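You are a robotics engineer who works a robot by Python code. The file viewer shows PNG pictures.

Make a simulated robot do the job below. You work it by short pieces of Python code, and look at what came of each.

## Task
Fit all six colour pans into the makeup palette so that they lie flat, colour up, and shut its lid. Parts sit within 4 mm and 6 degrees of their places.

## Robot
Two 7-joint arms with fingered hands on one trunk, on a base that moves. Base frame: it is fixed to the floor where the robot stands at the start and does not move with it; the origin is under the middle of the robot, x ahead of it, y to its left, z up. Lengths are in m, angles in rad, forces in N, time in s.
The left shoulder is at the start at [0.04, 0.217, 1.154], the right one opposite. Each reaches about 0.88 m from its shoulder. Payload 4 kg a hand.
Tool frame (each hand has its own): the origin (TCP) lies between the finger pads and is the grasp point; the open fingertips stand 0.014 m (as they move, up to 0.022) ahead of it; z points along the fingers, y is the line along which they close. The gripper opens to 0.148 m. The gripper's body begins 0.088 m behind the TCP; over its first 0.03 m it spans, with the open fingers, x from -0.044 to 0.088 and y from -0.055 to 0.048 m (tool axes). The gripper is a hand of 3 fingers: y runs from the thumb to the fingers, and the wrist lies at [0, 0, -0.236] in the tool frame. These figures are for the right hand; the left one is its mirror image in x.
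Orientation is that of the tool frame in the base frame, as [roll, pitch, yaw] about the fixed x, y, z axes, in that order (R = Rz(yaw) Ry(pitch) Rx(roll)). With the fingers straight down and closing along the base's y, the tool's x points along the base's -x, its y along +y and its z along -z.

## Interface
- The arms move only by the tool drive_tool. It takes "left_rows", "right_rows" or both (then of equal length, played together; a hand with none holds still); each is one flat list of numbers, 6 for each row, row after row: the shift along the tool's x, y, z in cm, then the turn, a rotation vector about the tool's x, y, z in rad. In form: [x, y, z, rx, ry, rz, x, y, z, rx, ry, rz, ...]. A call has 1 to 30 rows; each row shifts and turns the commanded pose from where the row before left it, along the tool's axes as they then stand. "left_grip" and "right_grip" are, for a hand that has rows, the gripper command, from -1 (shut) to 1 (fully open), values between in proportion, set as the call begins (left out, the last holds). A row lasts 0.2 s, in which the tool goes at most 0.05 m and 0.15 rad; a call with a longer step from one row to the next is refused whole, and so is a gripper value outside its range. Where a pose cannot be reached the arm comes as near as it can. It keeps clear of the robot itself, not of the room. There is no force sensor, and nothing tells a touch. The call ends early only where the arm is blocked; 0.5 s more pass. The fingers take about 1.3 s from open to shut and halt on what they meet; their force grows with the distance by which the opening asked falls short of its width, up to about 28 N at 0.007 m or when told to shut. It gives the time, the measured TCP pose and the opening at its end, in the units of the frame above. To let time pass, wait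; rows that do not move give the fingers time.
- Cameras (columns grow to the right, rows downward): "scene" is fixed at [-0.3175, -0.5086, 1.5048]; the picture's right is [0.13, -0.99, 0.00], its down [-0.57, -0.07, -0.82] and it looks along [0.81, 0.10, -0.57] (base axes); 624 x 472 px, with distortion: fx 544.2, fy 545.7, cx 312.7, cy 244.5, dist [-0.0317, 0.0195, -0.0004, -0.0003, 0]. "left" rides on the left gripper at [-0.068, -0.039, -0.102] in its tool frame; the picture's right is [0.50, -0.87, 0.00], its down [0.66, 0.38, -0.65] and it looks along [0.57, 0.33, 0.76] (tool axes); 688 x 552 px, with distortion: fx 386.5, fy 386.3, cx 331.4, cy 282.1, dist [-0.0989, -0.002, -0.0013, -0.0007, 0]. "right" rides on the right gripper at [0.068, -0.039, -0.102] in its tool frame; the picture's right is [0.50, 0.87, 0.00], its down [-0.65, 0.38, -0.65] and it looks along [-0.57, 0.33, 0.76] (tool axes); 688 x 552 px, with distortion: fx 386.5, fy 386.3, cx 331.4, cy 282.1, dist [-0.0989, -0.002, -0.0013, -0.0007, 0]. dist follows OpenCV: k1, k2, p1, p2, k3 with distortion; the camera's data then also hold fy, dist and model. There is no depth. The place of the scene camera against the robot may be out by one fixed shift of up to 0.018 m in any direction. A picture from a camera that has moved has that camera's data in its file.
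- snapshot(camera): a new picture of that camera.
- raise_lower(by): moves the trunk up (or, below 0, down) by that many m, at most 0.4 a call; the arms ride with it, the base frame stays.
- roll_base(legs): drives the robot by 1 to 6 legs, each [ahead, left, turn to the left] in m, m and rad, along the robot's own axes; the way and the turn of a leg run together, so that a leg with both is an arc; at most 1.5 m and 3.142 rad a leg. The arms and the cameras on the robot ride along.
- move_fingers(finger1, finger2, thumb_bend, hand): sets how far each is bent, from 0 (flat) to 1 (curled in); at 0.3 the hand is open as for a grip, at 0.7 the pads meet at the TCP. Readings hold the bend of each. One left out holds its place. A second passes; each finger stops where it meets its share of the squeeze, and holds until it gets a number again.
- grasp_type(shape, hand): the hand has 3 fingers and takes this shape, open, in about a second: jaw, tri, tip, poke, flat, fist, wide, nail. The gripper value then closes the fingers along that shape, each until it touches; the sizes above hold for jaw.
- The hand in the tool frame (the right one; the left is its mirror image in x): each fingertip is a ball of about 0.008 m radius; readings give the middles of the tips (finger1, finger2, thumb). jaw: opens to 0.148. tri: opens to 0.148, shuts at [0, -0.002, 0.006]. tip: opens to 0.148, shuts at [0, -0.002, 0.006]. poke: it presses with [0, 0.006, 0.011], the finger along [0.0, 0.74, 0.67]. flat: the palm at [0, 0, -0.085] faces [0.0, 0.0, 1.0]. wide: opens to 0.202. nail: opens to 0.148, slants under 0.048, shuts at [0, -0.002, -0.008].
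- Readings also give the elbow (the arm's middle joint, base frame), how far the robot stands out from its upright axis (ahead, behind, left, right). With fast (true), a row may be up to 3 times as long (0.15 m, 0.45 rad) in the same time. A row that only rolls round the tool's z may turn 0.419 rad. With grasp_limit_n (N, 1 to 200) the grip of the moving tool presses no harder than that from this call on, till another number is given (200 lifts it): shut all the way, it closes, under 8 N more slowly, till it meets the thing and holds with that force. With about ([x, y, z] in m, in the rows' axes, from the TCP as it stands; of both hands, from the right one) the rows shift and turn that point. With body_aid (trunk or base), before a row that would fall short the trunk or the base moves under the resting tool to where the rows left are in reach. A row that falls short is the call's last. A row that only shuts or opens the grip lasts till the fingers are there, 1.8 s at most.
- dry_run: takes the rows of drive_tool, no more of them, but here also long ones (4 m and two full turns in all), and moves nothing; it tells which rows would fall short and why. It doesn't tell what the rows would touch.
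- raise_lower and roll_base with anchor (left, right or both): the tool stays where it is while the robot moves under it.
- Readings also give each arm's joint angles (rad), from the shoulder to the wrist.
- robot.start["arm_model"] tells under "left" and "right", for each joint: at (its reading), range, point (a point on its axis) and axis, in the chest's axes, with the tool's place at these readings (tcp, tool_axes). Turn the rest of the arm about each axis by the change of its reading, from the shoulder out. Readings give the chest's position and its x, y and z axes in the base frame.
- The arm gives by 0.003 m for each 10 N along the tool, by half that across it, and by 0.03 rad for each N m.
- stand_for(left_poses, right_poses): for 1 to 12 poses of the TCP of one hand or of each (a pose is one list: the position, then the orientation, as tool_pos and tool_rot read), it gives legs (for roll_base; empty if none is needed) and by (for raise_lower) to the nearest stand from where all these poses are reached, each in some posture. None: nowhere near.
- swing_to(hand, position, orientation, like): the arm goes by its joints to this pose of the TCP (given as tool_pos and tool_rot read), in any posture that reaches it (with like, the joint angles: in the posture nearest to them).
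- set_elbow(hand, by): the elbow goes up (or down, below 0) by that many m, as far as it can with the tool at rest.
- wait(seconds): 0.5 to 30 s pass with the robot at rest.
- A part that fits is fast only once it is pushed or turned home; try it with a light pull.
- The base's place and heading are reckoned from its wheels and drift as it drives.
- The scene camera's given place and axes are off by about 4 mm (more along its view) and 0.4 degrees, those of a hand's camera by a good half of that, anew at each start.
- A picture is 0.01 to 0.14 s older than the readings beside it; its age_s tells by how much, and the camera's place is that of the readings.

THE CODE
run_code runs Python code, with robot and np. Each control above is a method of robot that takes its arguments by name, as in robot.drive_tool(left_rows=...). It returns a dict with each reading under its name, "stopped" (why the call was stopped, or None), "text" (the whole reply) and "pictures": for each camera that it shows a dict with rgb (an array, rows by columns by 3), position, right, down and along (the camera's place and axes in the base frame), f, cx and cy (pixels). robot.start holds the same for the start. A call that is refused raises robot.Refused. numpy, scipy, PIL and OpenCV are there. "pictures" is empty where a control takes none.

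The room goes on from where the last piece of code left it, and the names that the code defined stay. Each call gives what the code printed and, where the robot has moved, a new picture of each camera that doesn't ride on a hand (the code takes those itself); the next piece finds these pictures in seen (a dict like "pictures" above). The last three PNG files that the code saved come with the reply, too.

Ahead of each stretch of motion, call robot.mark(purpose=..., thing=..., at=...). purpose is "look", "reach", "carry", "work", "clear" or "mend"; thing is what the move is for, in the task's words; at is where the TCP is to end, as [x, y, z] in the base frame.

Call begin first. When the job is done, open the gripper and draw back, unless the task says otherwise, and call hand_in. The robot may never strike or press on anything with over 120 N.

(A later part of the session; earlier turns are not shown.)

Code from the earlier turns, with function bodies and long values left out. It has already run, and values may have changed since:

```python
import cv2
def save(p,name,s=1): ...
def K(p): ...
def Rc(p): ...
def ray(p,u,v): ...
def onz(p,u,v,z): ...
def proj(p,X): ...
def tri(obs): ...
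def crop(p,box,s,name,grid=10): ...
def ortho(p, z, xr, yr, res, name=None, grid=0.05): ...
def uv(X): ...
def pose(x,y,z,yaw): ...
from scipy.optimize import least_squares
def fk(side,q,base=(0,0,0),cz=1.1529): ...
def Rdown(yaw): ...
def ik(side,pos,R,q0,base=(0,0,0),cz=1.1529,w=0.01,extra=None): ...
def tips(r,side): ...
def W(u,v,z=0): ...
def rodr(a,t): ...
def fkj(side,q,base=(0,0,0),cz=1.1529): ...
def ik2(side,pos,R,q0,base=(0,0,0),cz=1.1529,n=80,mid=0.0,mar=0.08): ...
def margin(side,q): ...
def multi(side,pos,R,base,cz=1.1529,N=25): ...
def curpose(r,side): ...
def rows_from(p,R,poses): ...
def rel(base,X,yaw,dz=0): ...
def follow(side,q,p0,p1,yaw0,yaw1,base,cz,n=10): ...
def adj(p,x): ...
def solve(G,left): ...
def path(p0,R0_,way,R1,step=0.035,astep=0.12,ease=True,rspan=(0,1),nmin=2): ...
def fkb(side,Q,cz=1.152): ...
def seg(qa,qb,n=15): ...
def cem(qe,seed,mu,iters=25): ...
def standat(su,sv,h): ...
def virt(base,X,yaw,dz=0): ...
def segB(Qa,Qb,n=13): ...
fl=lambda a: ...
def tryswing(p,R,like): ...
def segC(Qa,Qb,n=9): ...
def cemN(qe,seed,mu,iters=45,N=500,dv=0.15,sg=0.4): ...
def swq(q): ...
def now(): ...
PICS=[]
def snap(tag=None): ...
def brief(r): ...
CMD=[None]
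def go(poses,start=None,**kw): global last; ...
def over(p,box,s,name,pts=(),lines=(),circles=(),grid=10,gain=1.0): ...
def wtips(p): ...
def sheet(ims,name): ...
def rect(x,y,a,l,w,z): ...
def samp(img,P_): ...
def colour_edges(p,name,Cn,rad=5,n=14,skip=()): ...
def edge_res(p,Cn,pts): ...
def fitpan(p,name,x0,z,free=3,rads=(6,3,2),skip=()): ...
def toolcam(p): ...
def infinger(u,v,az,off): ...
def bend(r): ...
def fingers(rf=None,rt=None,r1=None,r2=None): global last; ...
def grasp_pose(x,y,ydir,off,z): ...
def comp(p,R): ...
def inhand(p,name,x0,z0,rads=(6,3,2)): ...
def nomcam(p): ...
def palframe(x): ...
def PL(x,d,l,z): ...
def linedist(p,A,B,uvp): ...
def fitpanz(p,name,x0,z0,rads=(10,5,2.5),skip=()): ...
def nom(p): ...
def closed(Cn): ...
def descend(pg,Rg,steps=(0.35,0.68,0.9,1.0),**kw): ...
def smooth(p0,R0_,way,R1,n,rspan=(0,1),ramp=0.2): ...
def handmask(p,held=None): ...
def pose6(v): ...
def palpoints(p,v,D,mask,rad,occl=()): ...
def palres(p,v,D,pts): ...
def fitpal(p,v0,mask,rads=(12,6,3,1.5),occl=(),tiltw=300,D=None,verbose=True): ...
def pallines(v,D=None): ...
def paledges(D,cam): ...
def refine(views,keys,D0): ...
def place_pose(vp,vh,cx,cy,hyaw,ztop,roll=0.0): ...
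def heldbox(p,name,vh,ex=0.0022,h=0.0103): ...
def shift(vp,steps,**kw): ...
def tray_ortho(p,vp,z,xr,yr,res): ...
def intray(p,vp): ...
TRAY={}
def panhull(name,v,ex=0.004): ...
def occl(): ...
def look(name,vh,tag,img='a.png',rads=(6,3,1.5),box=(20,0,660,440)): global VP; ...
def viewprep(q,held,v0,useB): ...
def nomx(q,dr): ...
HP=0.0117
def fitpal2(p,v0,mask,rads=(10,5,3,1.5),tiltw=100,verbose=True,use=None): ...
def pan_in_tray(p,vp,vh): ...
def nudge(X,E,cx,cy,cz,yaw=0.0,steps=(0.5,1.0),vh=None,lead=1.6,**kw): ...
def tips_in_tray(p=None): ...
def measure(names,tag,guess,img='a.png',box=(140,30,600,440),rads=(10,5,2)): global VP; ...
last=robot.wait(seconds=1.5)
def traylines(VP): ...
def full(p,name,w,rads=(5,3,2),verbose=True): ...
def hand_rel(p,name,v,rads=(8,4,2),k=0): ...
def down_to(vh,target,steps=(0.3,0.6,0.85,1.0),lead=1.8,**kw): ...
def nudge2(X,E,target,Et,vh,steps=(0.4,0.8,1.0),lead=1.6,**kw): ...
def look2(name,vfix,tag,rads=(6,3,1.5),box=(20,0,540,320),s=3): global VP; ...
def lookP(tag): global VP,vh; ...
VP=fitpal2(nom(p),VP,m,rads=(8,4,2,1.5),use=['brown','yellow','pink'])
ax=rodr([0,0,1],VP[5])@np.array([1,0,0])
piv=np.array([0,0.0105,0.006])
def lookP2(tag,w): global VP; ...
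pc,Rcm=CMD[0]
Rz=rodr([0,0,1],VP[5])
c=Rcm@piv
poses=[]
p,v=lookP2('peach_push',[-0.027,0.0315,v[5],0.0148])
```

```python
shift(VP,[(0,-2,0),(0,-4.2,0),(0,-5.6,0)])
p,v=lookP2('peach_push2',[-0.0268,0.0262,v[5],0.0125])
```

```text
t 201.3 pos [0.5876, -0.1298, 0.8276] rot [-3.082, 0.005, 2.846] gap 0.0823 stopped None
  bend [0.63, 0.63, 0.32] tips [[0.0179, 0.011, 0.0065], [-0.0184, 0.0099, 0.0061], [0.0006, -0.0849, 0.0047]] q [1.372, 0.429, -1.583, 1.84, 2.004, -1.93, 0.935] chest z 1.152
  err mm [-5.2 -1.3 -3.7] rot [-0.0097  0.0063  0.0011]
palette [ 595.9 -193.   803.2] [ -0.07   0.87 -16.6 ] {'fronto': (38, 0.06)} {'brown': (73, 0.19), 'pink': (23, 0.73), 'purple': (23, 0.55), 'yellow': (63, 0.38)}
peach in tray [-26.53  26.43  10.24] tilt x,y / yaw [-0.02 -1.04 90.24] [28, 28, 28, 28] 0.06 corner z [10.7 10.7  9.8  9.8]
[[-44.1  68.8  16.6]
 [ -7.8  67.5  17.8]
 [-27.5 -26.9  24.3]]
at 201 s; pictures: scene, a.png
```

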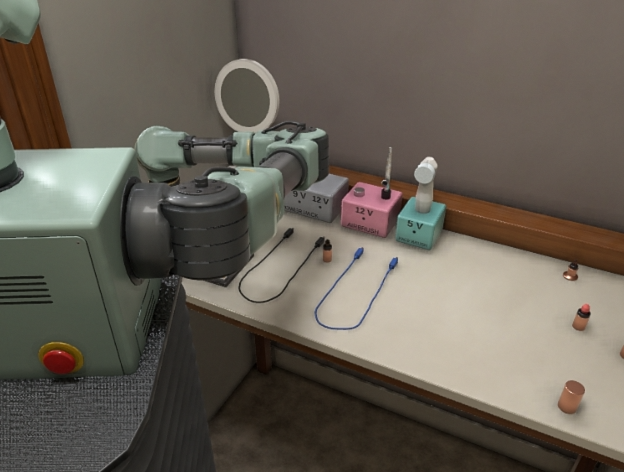

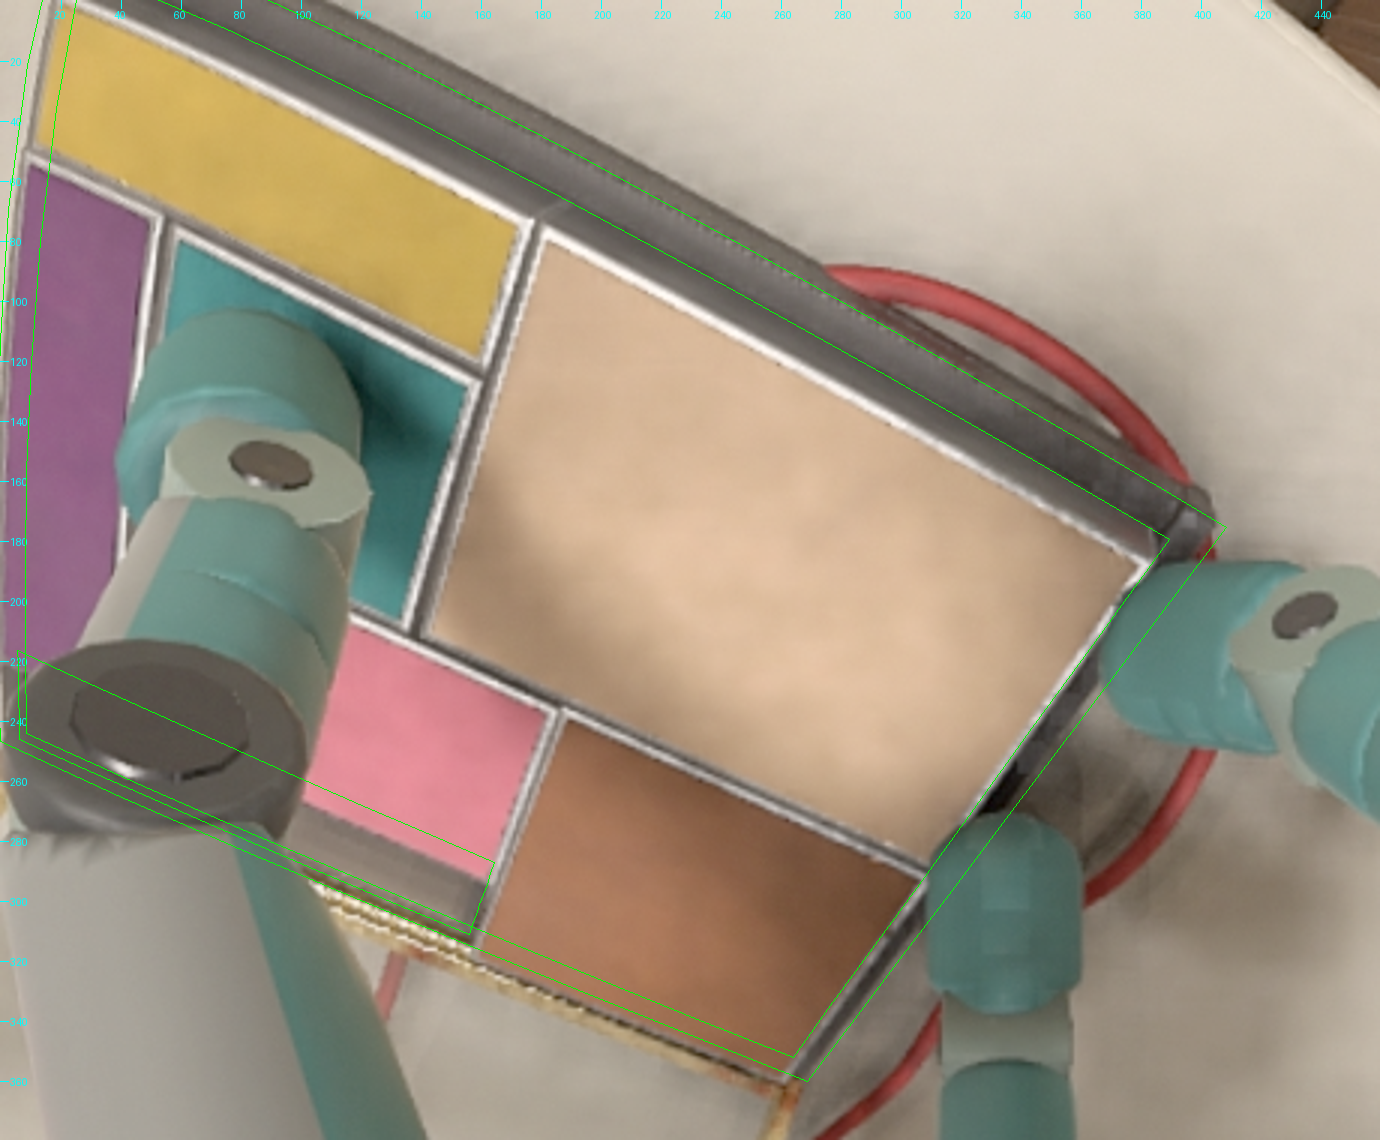

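```python
TRAY['peach']=np.array([v[0],v[1],v[5],HP])
pc,Rcm=CMD[0];Rz=rodr([0,0,1],VP[5])
steps=[(0,1,2),(0,1.5,10),(3,-4,26),(9,-16,42),(13,-25,52),(14,-28,55)]
robot.mark(purpose='clear',thing='peach colour pan',at=[float(c_) for c_ in pc+Rz@np.array(steps[-1])/1000])
shift(VP,steps)
p=snap('all_in');m=handmask(p)
VP=fitpal2(nom(p),VP,m,rads=(8,4,2,1.5),use=['brown','pink','purple','peach'])
for n in TRAY: full(p,n,TRAY[n],rads=(8,4,2))
over(nom(p),(0,0,688,552),2,'a.png',grid=20,gain=1.3)
```

```text
t 203.0 pos [0.5931, -0.1609, 0.881] rot [-3.082, 0.005, 2.846] gap 0.0823 stopped None
  bend [0.63, 0.63, 0.32] tips [[0.0179, 0.011, 0.0065], [-0.0184, 0.0099, 0.0061], [0.0006, -0.0849, 0.0047]] q [1.499, 0.515, -1.581, 1.908, 2.145, -1.96, 0.929] chest z 1.152
  err mm [-5.1 -1.6 -5.3] rot [-0.0097  0.0063  0.0011]
palette [ 596.  -195.   802.3] [ -0.07  -0.22 -16.46] {'fronto': (30, -0.31), 'lefto': (11, -0.62), 'righto': (28, -0.34)} {'brown': (71, 0.24), 'pink': (93, 0.31), 'purple': (72, 1.22), 'peach': (94, 0.35)}
brown in tray [27.11 36.11 10.86] tilt x,y / yaw [ 0.32  0.66 -0.07] [27, 22, 15, 26] 0.06 corner z [11.  10.4 10.7 11.3]
pink in tray [ 18.57 -16.67  11.64] tilt x,y / yaw [-0.13  0.02 89.82] [28, 18, 28, 19] 0.06 corner z [11.7 11.6 11.6 11.7]
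purple in tray [ -0.8  -53.97  12.07] tilt x,y / yaw [-0.93  0.73 -0.31] [28, 10, 28, 12] 0.06 corner z [12.6 11.8 11.5 12.4]
teal in tray [-17.48 -27.32  11.46] tilt x,y / yaw [-0.07  0.41 -1.07] [24, 24, 23, 27] 0.04 corner z [11.6 11.4 11.3 11.6]
yellow in tray [-44.62 -35.52  12.55] tilt x,y / yaw [ 1.32 -1.62 89.88] [28, 12, 19, 6] 0.05 corner z [12.2 13.3 12.9 11.8]
peach in tray [-26.76  26.55  11.97] tilt x,y / yaw [-0.36  0.2  90.04] [25, 16, 28, 28] 0.05 corner z [12.1 11.7 11.8 12.3]
at 203 s; pictures: scene, a.png
```

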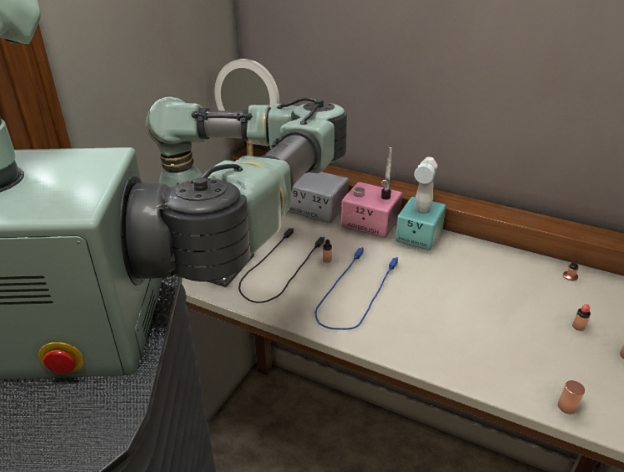

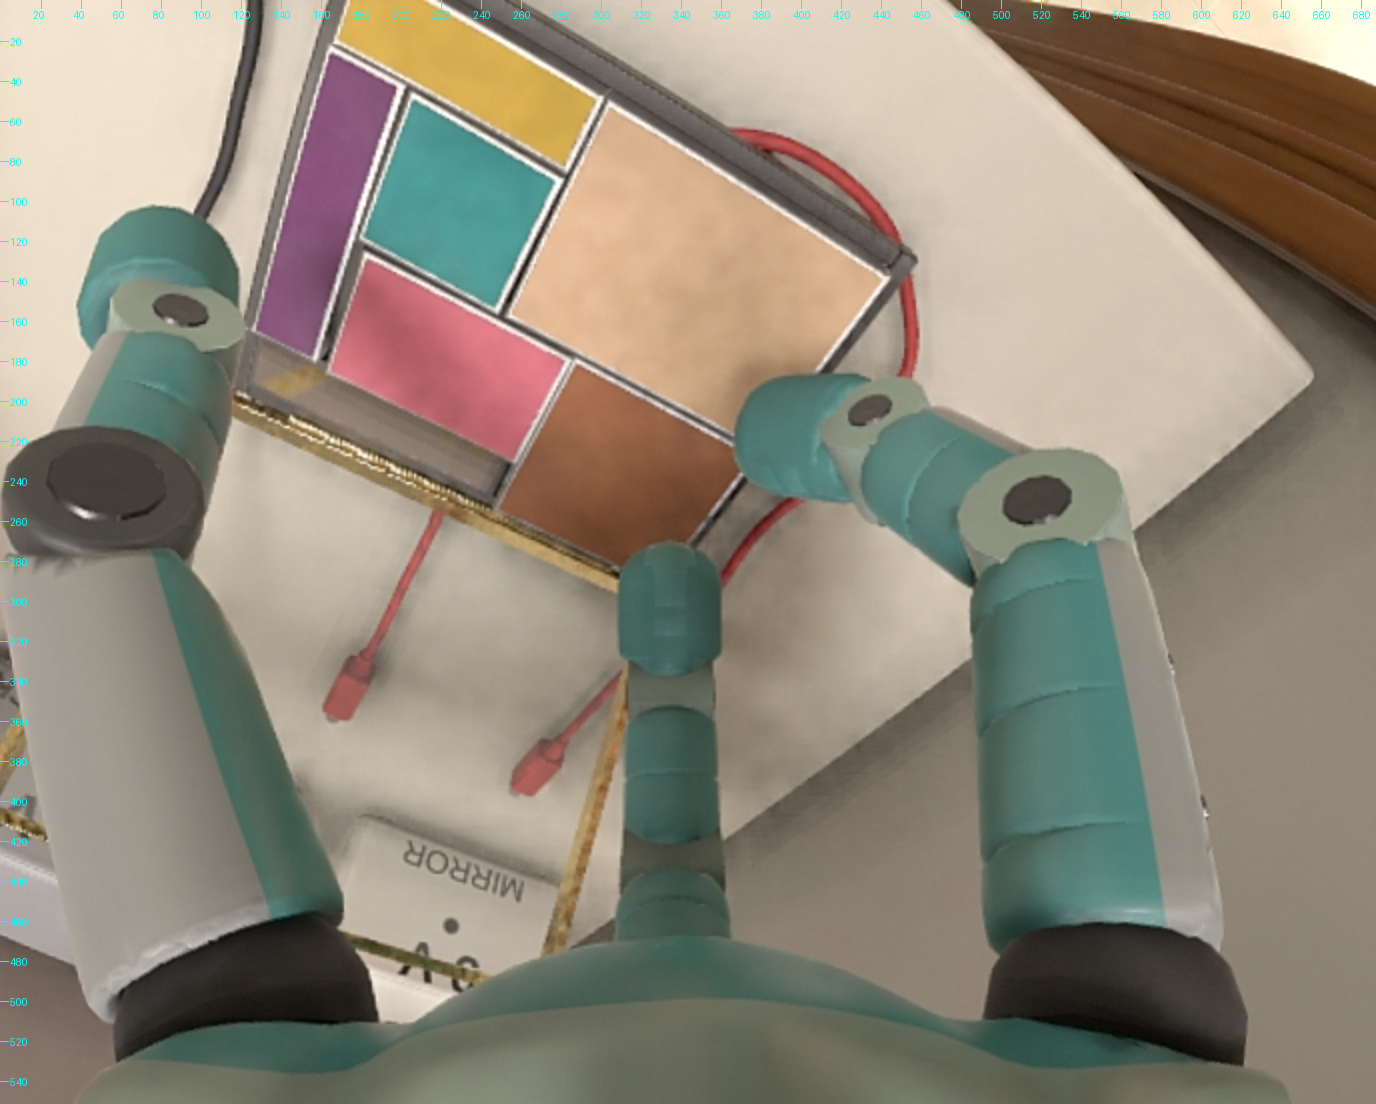

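```python
for n,w in {'brown':(27.0,36.1,0),'pink':(18.6,-16.8,89.8),'purple':(-0.8,-53.9,-0.3),'teal':(-17.5,-27.3,-1.1),'yellow':(-44.8,-35.3,90),'peach':(-26.7,26.5,90.1)}.items():
    TRAY[n]=np.array([w[0]/1000,w[1]/1000,np.radians(w[2]),HP])
VP=fitpal2(nom(p),VP,m,rads=(4,2,1.5))
LID=dict(hx=0.0586,hz=0.005,L=0.117,T=0.010,w=0.0675)
def lidpt(phi,rho,off,y=0.0):
    e=np.array([-np.cos(phi),0,np.sin(phi)]);n=np.array([np.sin(phi),0,np.cos(phi)])
    return np.array([LID['hx'],y,LID['hz']])+rho*e+off*n
def lidlines(vp,phi):
    o,R=pose6(vp);L,T,w=LID['L'],LID['T'],LID['w']
    return [(np.array([lidpt(phi,r,t,y) for r,y in [(0,-w),(L,-w),(L,w),(0,w),(0,-w)]])@R.T+o,c) for t,c in ((0,'red'),(T,'blue'))]
over(nom(p),(0,170,380,540),4,'a.png',lines=lidlines(VP,np.radians(111)),grid=20,gain=1.4)
pt=[q for q in PICS if q['tag']=='teal_over'][-1]
Vt=np.array([0.5987,-0.1916,0.8023,np.radians(0.08),np.radians(-0.41),np.radians(-19.25)])
over(nom(pt),(400,0,688,200),4,'b.png',lines=lidlines(Vt,np.radians(111))+pallines(Vt),grid=20,gain=1.4)
pk=[q for q in PICS if q['tag']=='pink_over'][-1]
Vk=np.array([0.5942,-0.1873,0.8025,np.radians(0.04),np.radians(0.13),np.radians(-20.95)])
over(nom(pk),(0,0,300,380),3,'c.png',lines=lidlines(Vk,np.radians(111))+pallines(Vk),grid=20,gain=1.4)
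```

```text
palette [ 596.1 -195.   802. ] [ -0.2    0.17 -16.37] {'fronto': (30, -0.2), 'lefto': (7, -0.28), 'righto': (27, -0.3)} {'brown': (70, 0.21), 'pink': (93, 0.19), 'purple': (72, 0.48), 'teal': (98, 0.27), 'yellow': (65, 0.61), 'peach': (94, 0.26)}
at 203 s; pictures: a.png, b.png, c.png
```

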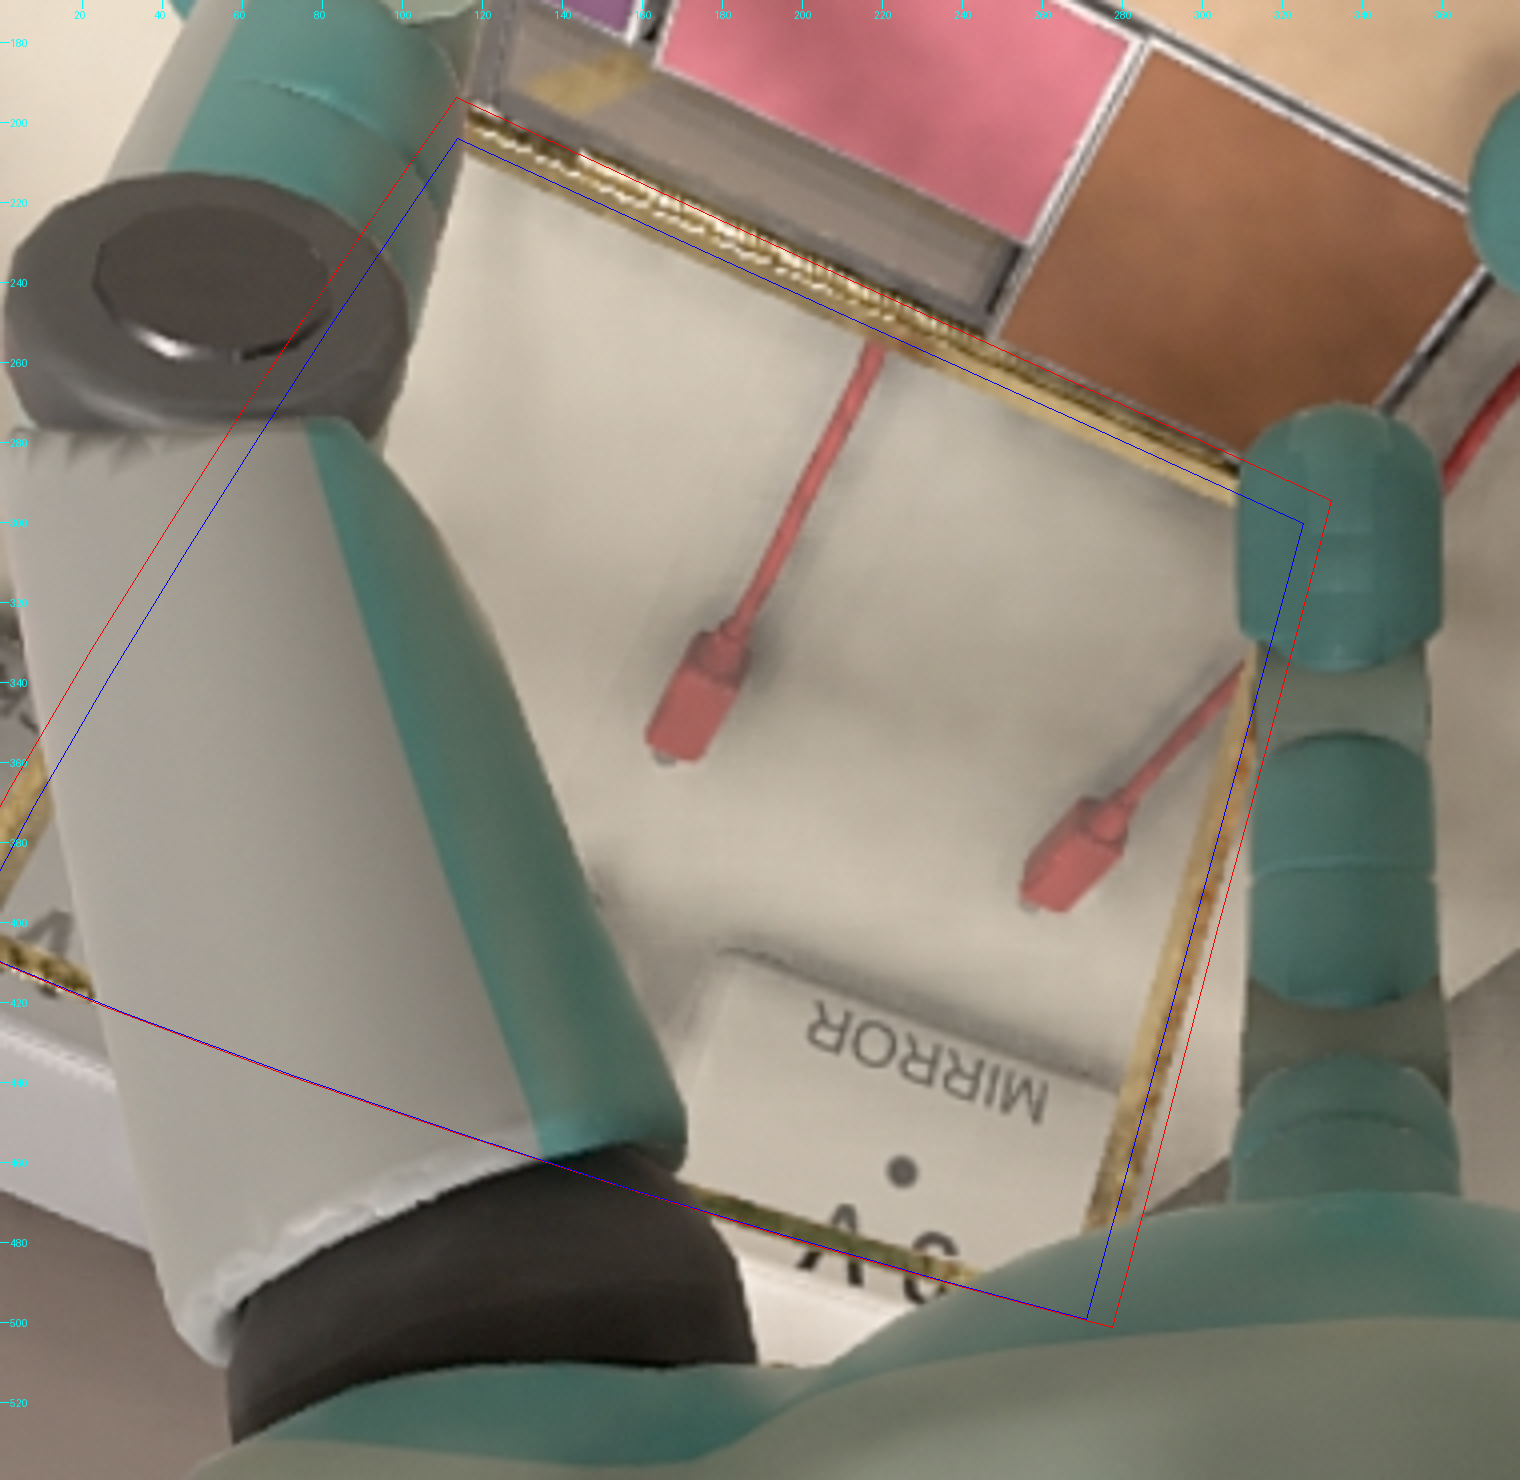

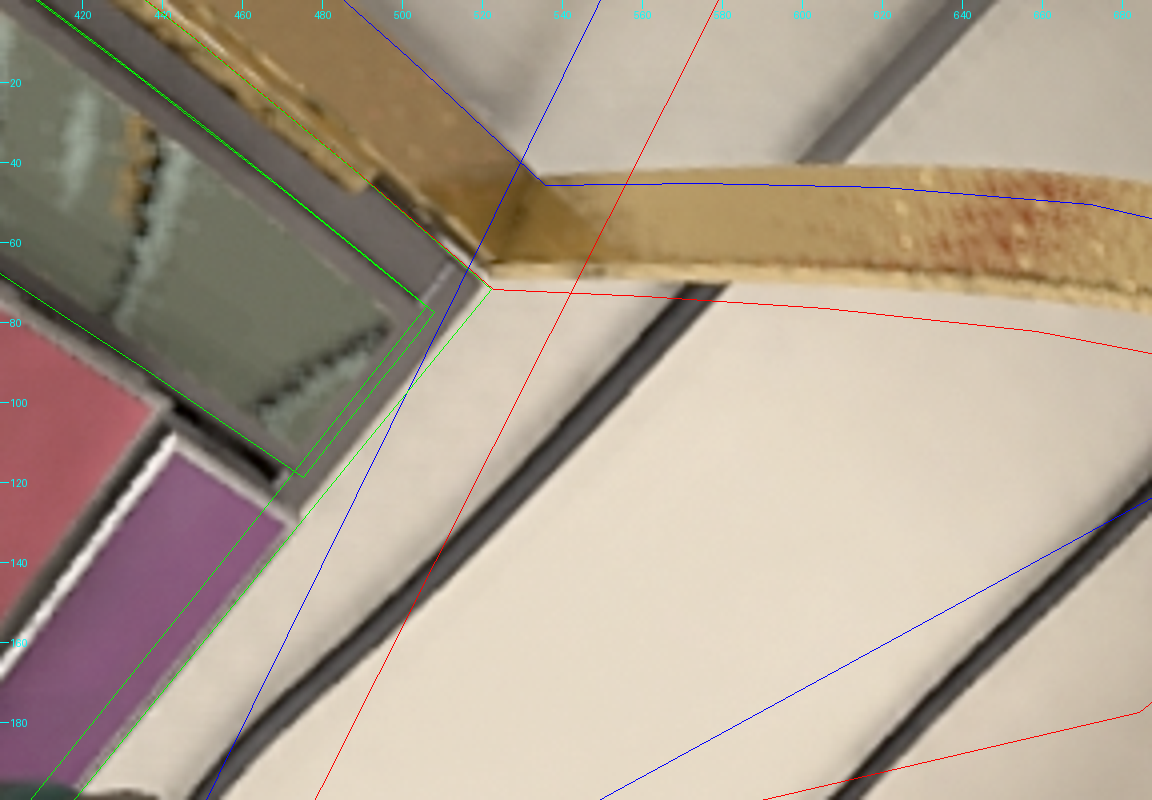

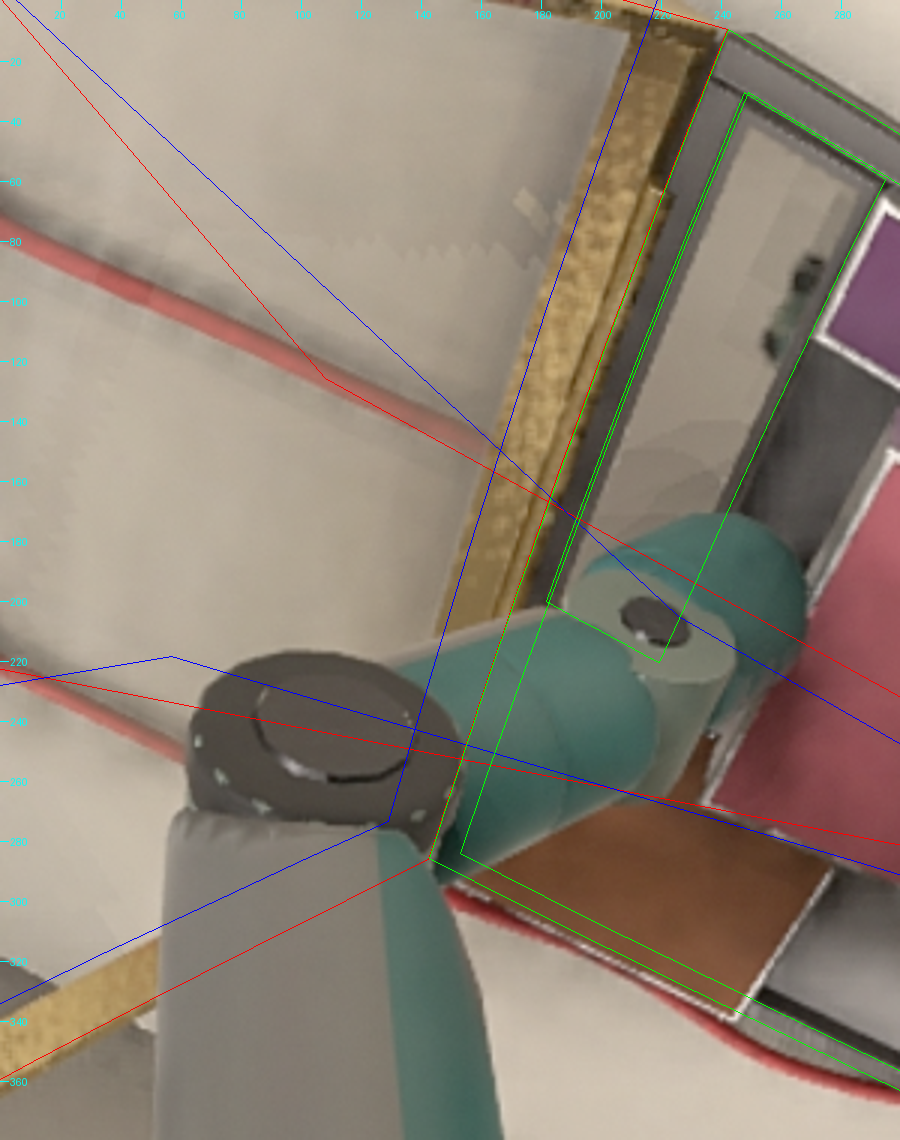

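```python
o=VP[:3].copy();Rz=rodr([0,0,1],VP[5]);pn,Rn=now();pc,Rcm=CMD[0];OFF=pc-pn
MID=np.array([0,0.0105,0.009])     # middle between the two fingertips, tool frame
def tcp_for(x,y,z,R=None):
    return o+Rz@np.array([x,y,z])/1000-(Rn if R is None else R)@MID+OFF
print('mid now',((pn+Rn@MID-o)@Rz*1000).round(1))
goal=tcp_for(107,-20,134)
poses=smooth(pc,Rcm,[tcp_for(15,18,125),tcp_for(70,-10,143),goal],Rcm,9,ramp=0.25)
print(np.array([((q-OFF+Rn@MID-o)@Rz*1000) for q,_ in poses]).round(0))
arc=[(tcp_for(*(lidpt(np.radians(f),0.103,0.018,-0.02)*1000-[18,0,0])),Rcm) for f in (112,100,90,75,60,45,30,15,0)]
dr=robot.dry_run(right_rows=rows_from(pc,Rcm,poses+arc))['text'];print(dr)
if 'every row is in reach' in dr:
    robot.mark(purpose='reach',thing='lid of the makeup palette',at=[float(c_) for c_ in arc[0][0]])
    go(poses)
    p=snap('lid_hover');print(uv(np.array(last['right_elbow'])),tips_in_tray())
    over(nom(p),(0,0,688,552),2,'a.png',lines=lidlines(VP,np.radians(112))+pallines(VP),grid=20,gain=1.3)
```

```text
mid now [-12.3  41.8  69.4]
[[ -9.  39.  75.]
 [ -2.  33.  90.]
 [  9.  24. 109.]
 [ 23.  15. 124.]
 [ 42.   4. 134.]
 [ 62.  -5. 139.]
 [ 83. -13. 139.]
 [100. -18. 136.]
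 [107. -20. 134.]]
every row is in reach
right fingertips at the last pose, as now bent (base frame): [[0.514, -0.191, 0.83], [0.548, -0.202, 0.83], [0.503, -0.288, 0.836]]
t 205.4 pos [0.6911, -0.2526, 0.9483] rot [-3.083, 0.005, 2.847] gap 0.0823 stopped None
  bend [0.63, 0.63, 0.32] tips [[0.0179, 0.011, 0.0065], [-0.0184, 0.0099, 0.0061], [0.0006, -0.0849, 0.0047]] q [1.593, 0.663, -1.499, 1.616, 2.302, -2.117, 0.574] chest z 1.1502
  err mm [-4.2 -0.3 -2.6] rot [-0.0088  0.0061  0.0021]
[ 0.671 -0.265  1.16 ] [[  89.2  -18.2  139.3]
 [ 125.5  -19.6  140. ]
 [ 105.6 -114.   146.5]]
at 205 s; pictures: scene, a.png
```

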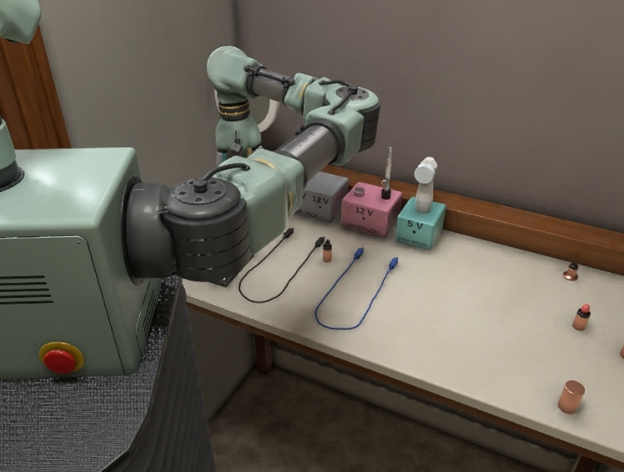

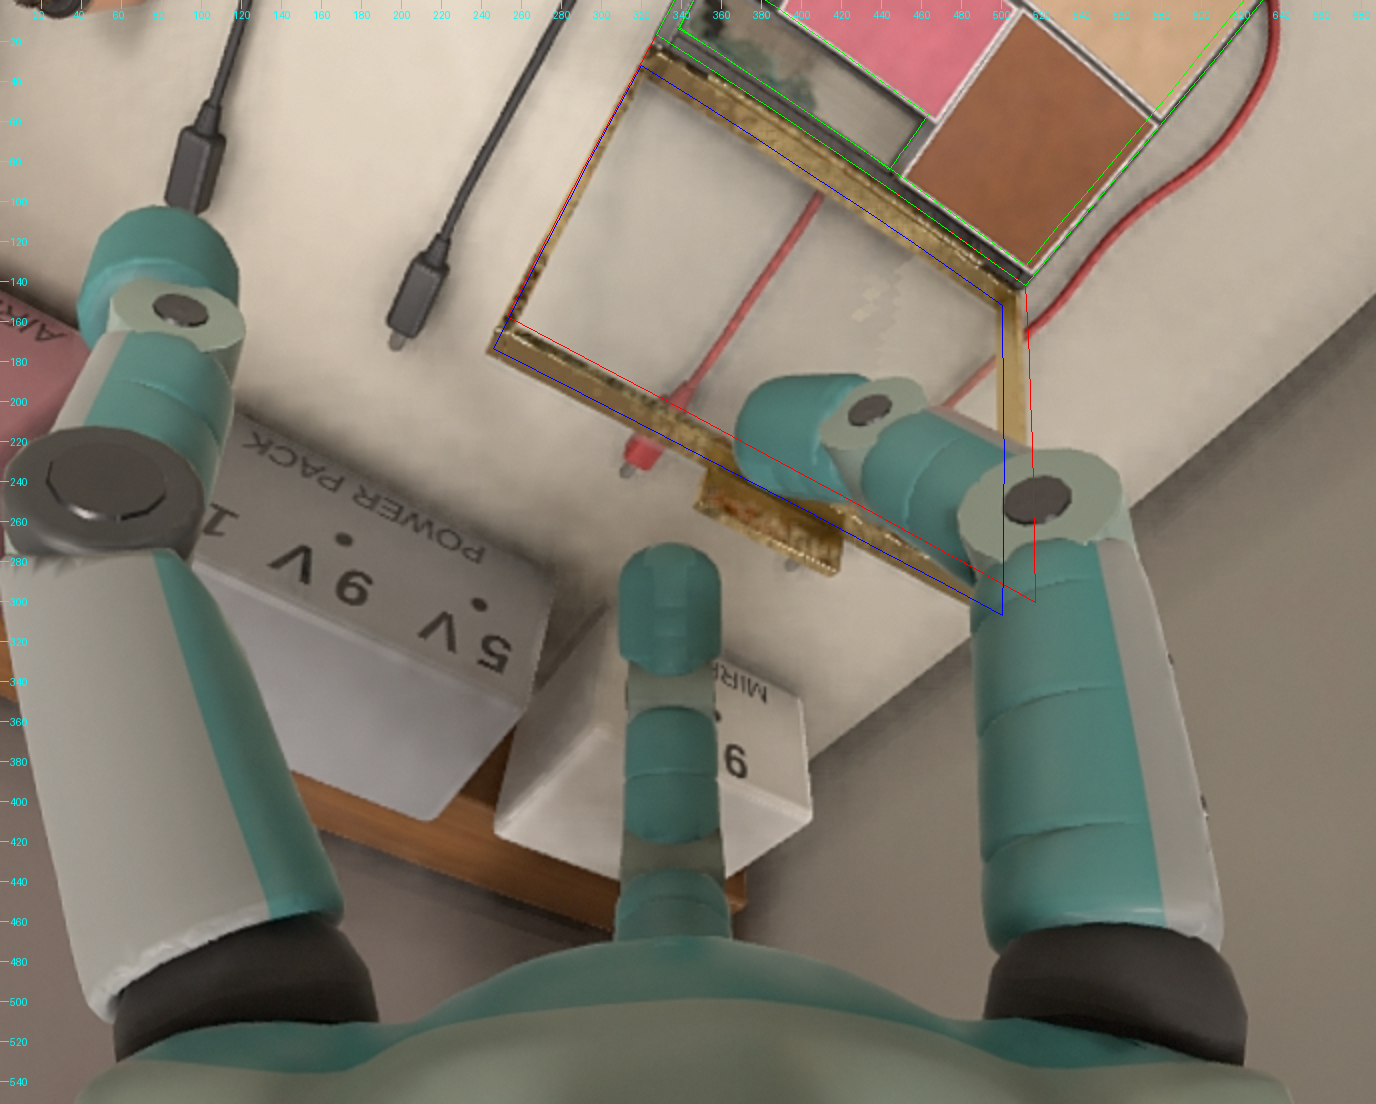

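```python
m=handmask(p);V2=fitpal2(nom(p),VP,m,rads=(4,2,1.5),tiltw=300)
q=intray(nom(p),V2);print(q['position'].round(4))
over(nom(p),(230,140,450,300),6,'a.png',grid=10,gain=1.3)
def lid_solve(px,phi=None,off=0.0,y=None,L=None):
    pass
def f(v):
    phi,L,t0,T,w,tl,tw,to=v
    P=[lidpt(phi,L,t0,-w),lidpt(phi,L,T,-w),lidpt(phi,L+tl,to,-tw),lidpt(phi,L+tl,to,tw),lidpt(phi,L,to,-tw),lidpt(phi,L,to,tw)]
    U=np.array([proj(q,x)[0] for x in P]);obs=np.array([(249,164),(243,175),(346.5,252),(418.5,287),(353,234),(421.5,267)])
    return np.r_[(U-obs).ravel(),(w-0.0675)*3000,(L-0.1172)*1000,(t0-0.001)*1000,(T-0.010)*1000]
r=least_squares(f,[np.radians(112),0.117,0.001,0.01,0.0675,0.01,0.018,0.008],x_scale=[.01]+[1e-3]*7)
print(np.degrees(r.x[0]).round(1),(r.x[1:]*1000).round(1),r.fun.round(1))
print('edge',lidpt(r.x[0],r.x[1],r.x[2])*1000,lidpt(r.x[0],r.x[1],r.x[3])*1000)
o2,R2=pose6(V2);print(((tips(last,'right')-o2)@R2*1000).round(1))
```

```text
palette [ 597.4 -195.5  804.1] [ -0.     0.04 -16.25] {'righto': (3, 1.07)} {'brown': (110, 0.27), 'pink': (50, 0.23), 'peach': (39, 0.35)}
[ 0.0361 -0.0623  0.2478]
112.1 [116.2   1.6   9.2  67.7  10.1  18.    9.8] [-0.1 -0.4  0.7  0.8  1.2 -0.1 -0.1  0.4 -0.3 -1.1 -0.5  1.5  0.6 -1.   0.6 -0.8]
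edge [103.72793208   0.         112.05080823] [110.83690885   0.         109.16576662]
[[  88.1  -17.8  137. ]
 [ 124.4  -19.3  137.7]
 [ 104.3 -113.6  144.5]]
at 205 s; pictures: a.png
```

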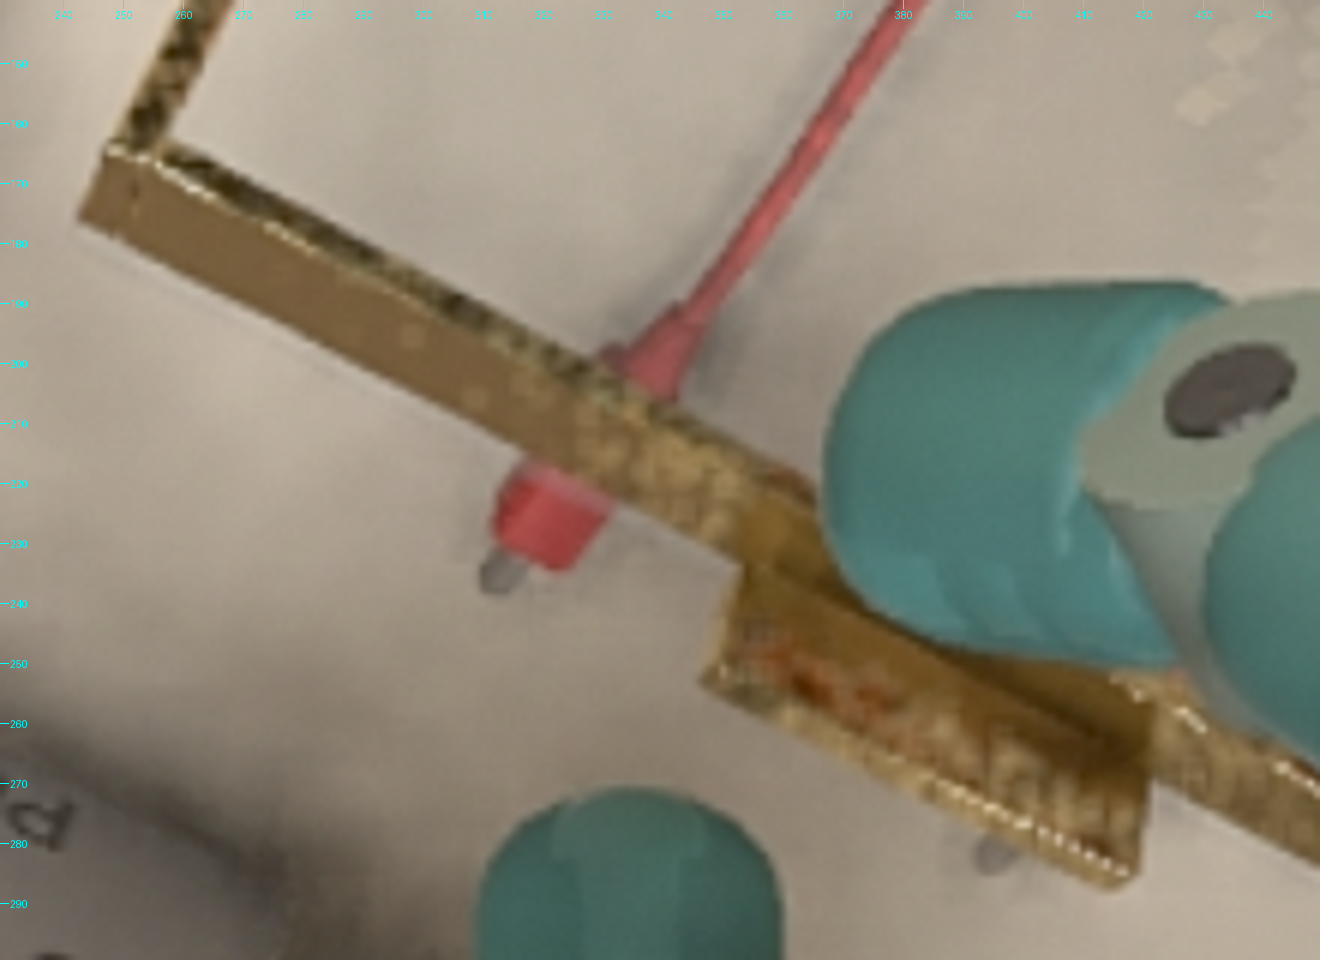

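```python
VP=V2.copy();VP[3:5]=0;LID.update(L=0.1165,T=0.011)
o=VP[:3].copy();Rz=rodr([0,0,1],VP[5]);pn,Rn=now();pc,Rcm=CMD[0];OFF=pc-pn
def rear(f,rho,off,y=-37):   # command that puts the rear fingertip's middle there
    X=lidpt(np.radians(f),rho/1000,off/1000,y/1000)*1000
    return (tcp_for(X[0]-18.2,X[1],X[2]),Rcm)
poses=[(tcp_for(107,-25,133),Rcm),(tcp_for(108,-34,128),Rcm),(tcp_for(108,-37,119),Rcm),(tcp_for(107.5,-37,109),Rcm),rear(112,107,22.5),rear(112,101,21)]
poses+=[rear(f,100,19) for f in (110,106,101,95,89,83,78,75)]
print(np.array([((q_-OFF+Rn@MID-o)@Rz*1000) for q_,_ in poses]).round(0))
dr=robot.dry_run(right_rows=rows_from(pc,Rcm,poses))['text'];print(dr)
if 'every row is in reach' in dr:
    robot.mark(purpose='work',thing='lid of the makeup palette',at=[float(c_) for c_ in rear(0,103,19)[0]])
    go(poses)
    p=snap('lid_75');print(tips_in_tray())
    over(nom(p),(0,0,688,552),2,'a.png',lines=lidlines(VP,np.radians(75))+pallines(VP),grid=20,gain=1.3)
```

```text
[[107. -25. 133.]
 [108. -34. 128.]
 [108. -37. 119.]
 [108. -37. 109.]
 [101. -37.  96.]
 [ 98. -37.  91.]
 [ 92. -37.  92.]
 [ 86. -37.  96.]
 [ 78. -37. 100.]
 [ 68. -37. 103.]
 [ 58. -37. 105.]
 [ 47. -37. 107.]
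 [ 38. -37. 107.]
 [ 33. -37. 107.]]
every row is in reach
right fingertips at the last pose, as now bent (base frame): [[0.601, -0.235, 0.912], [0.636, -0.246, 0.913], [0.591, -0.331, 0.919]]
t 208.6 pos [0.6154, -0.2507, 0.9194] rot [-3.082, 0.009, 2.847] gap 0.0823 stopped None
  bend [0.63, 0.63, 0.32] tips [[0.0179, 0.011, 0.0065], [-0.0187, 0.0104, 0.0056], [0.0006, -0.0849, 0.0047]] q [1.525, 0.745, -1.517, 1.948, 2.229, -2.044, 0.78] chest z 1.1574
  err mm [-4.4 -1.3 -3.4] rot [-0.0109  0.0025  0.0021]
[[  15.   -37.2  108. ]
 [  51.6  -38.1  109.2]
 [  31.2 -133.   115.6]]
at 209 s; pictures: scene, a.png
```

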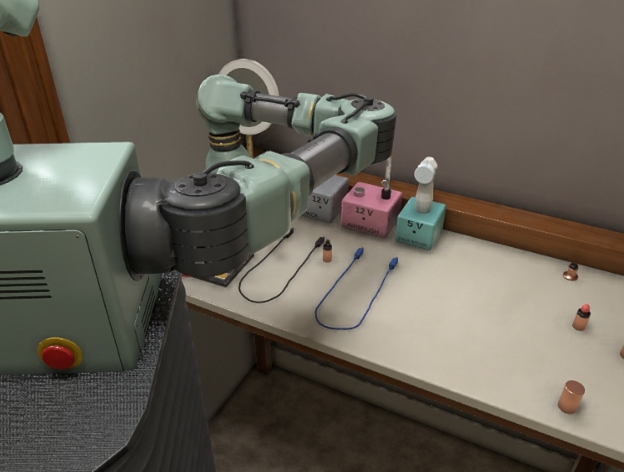

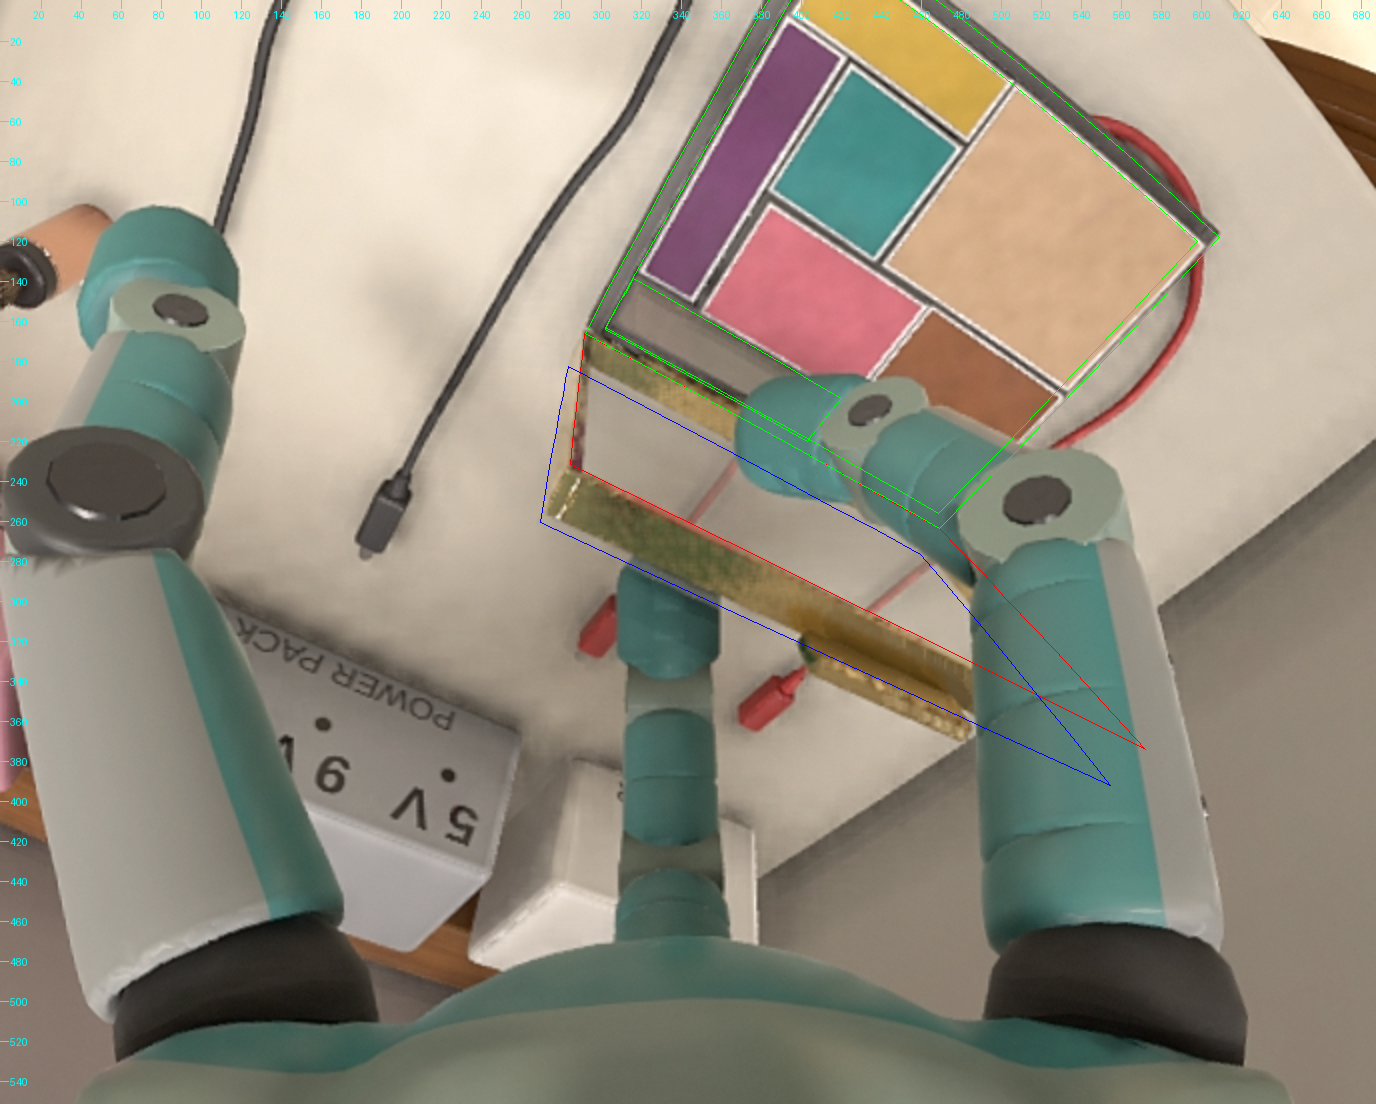

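```python
poses=[rear(f,r_,19) for f,r_ in [(72,100),(67,100),(60,100),(53,100),(46,101),(39,102),(32,103),(25,104),(18,105),(12,105),(7,105),(4,105),(3,105)]]
dr=robot.dry_run(right_rows=rows_from(*CMD[0],poses))['text'];print(dr)
if 'every row is in reach' in dr:
    go(poses)
    p=snap('lid_3');print(tips_in_tray())
    over(nom(p),(0,0,688,552),2,'a.png',grid=20,gain=1.3)
    over(nom(p),(0,0,688,552),2,'b.png',lines=lidlines(VP,np.radians(3))+pallines(VP),grid=20,gain=1.3)
```

```text
every row is in reach
right fingertips at the last pose, as now bent (base frame): [[0.508, -0.208, 0.836], [0.544, -0.22, 0.836], [0.498, -0.305, 0.842]]
t 211.5 pos [0.523, -0.2248, 0.843] rot [-3.082, 0.007, 2.847] gap 0.0823 stopped None
  bend [0.63, 0.63, 0.32] tips [[0.0179, 0.011, 0.0065], [-0.0178, 0.0101, 0.0068], [0.0006, -0.0849, 0.0047]] q [1.346, 0.702, -1.602, 2.231, 1.974, -1.944, 1.063] chest z 1.1624
  err mm [-4.3 -2.3 -2.8] rot [-0.0103  0.0044  0.0021]
[[ -80.9  -38.1   31.6]
 [ -45.2  -39.5   31.6]
 [ -64.7 -134.    39.2]]
at 212 s; pictures: scene, a.png, b.png
```

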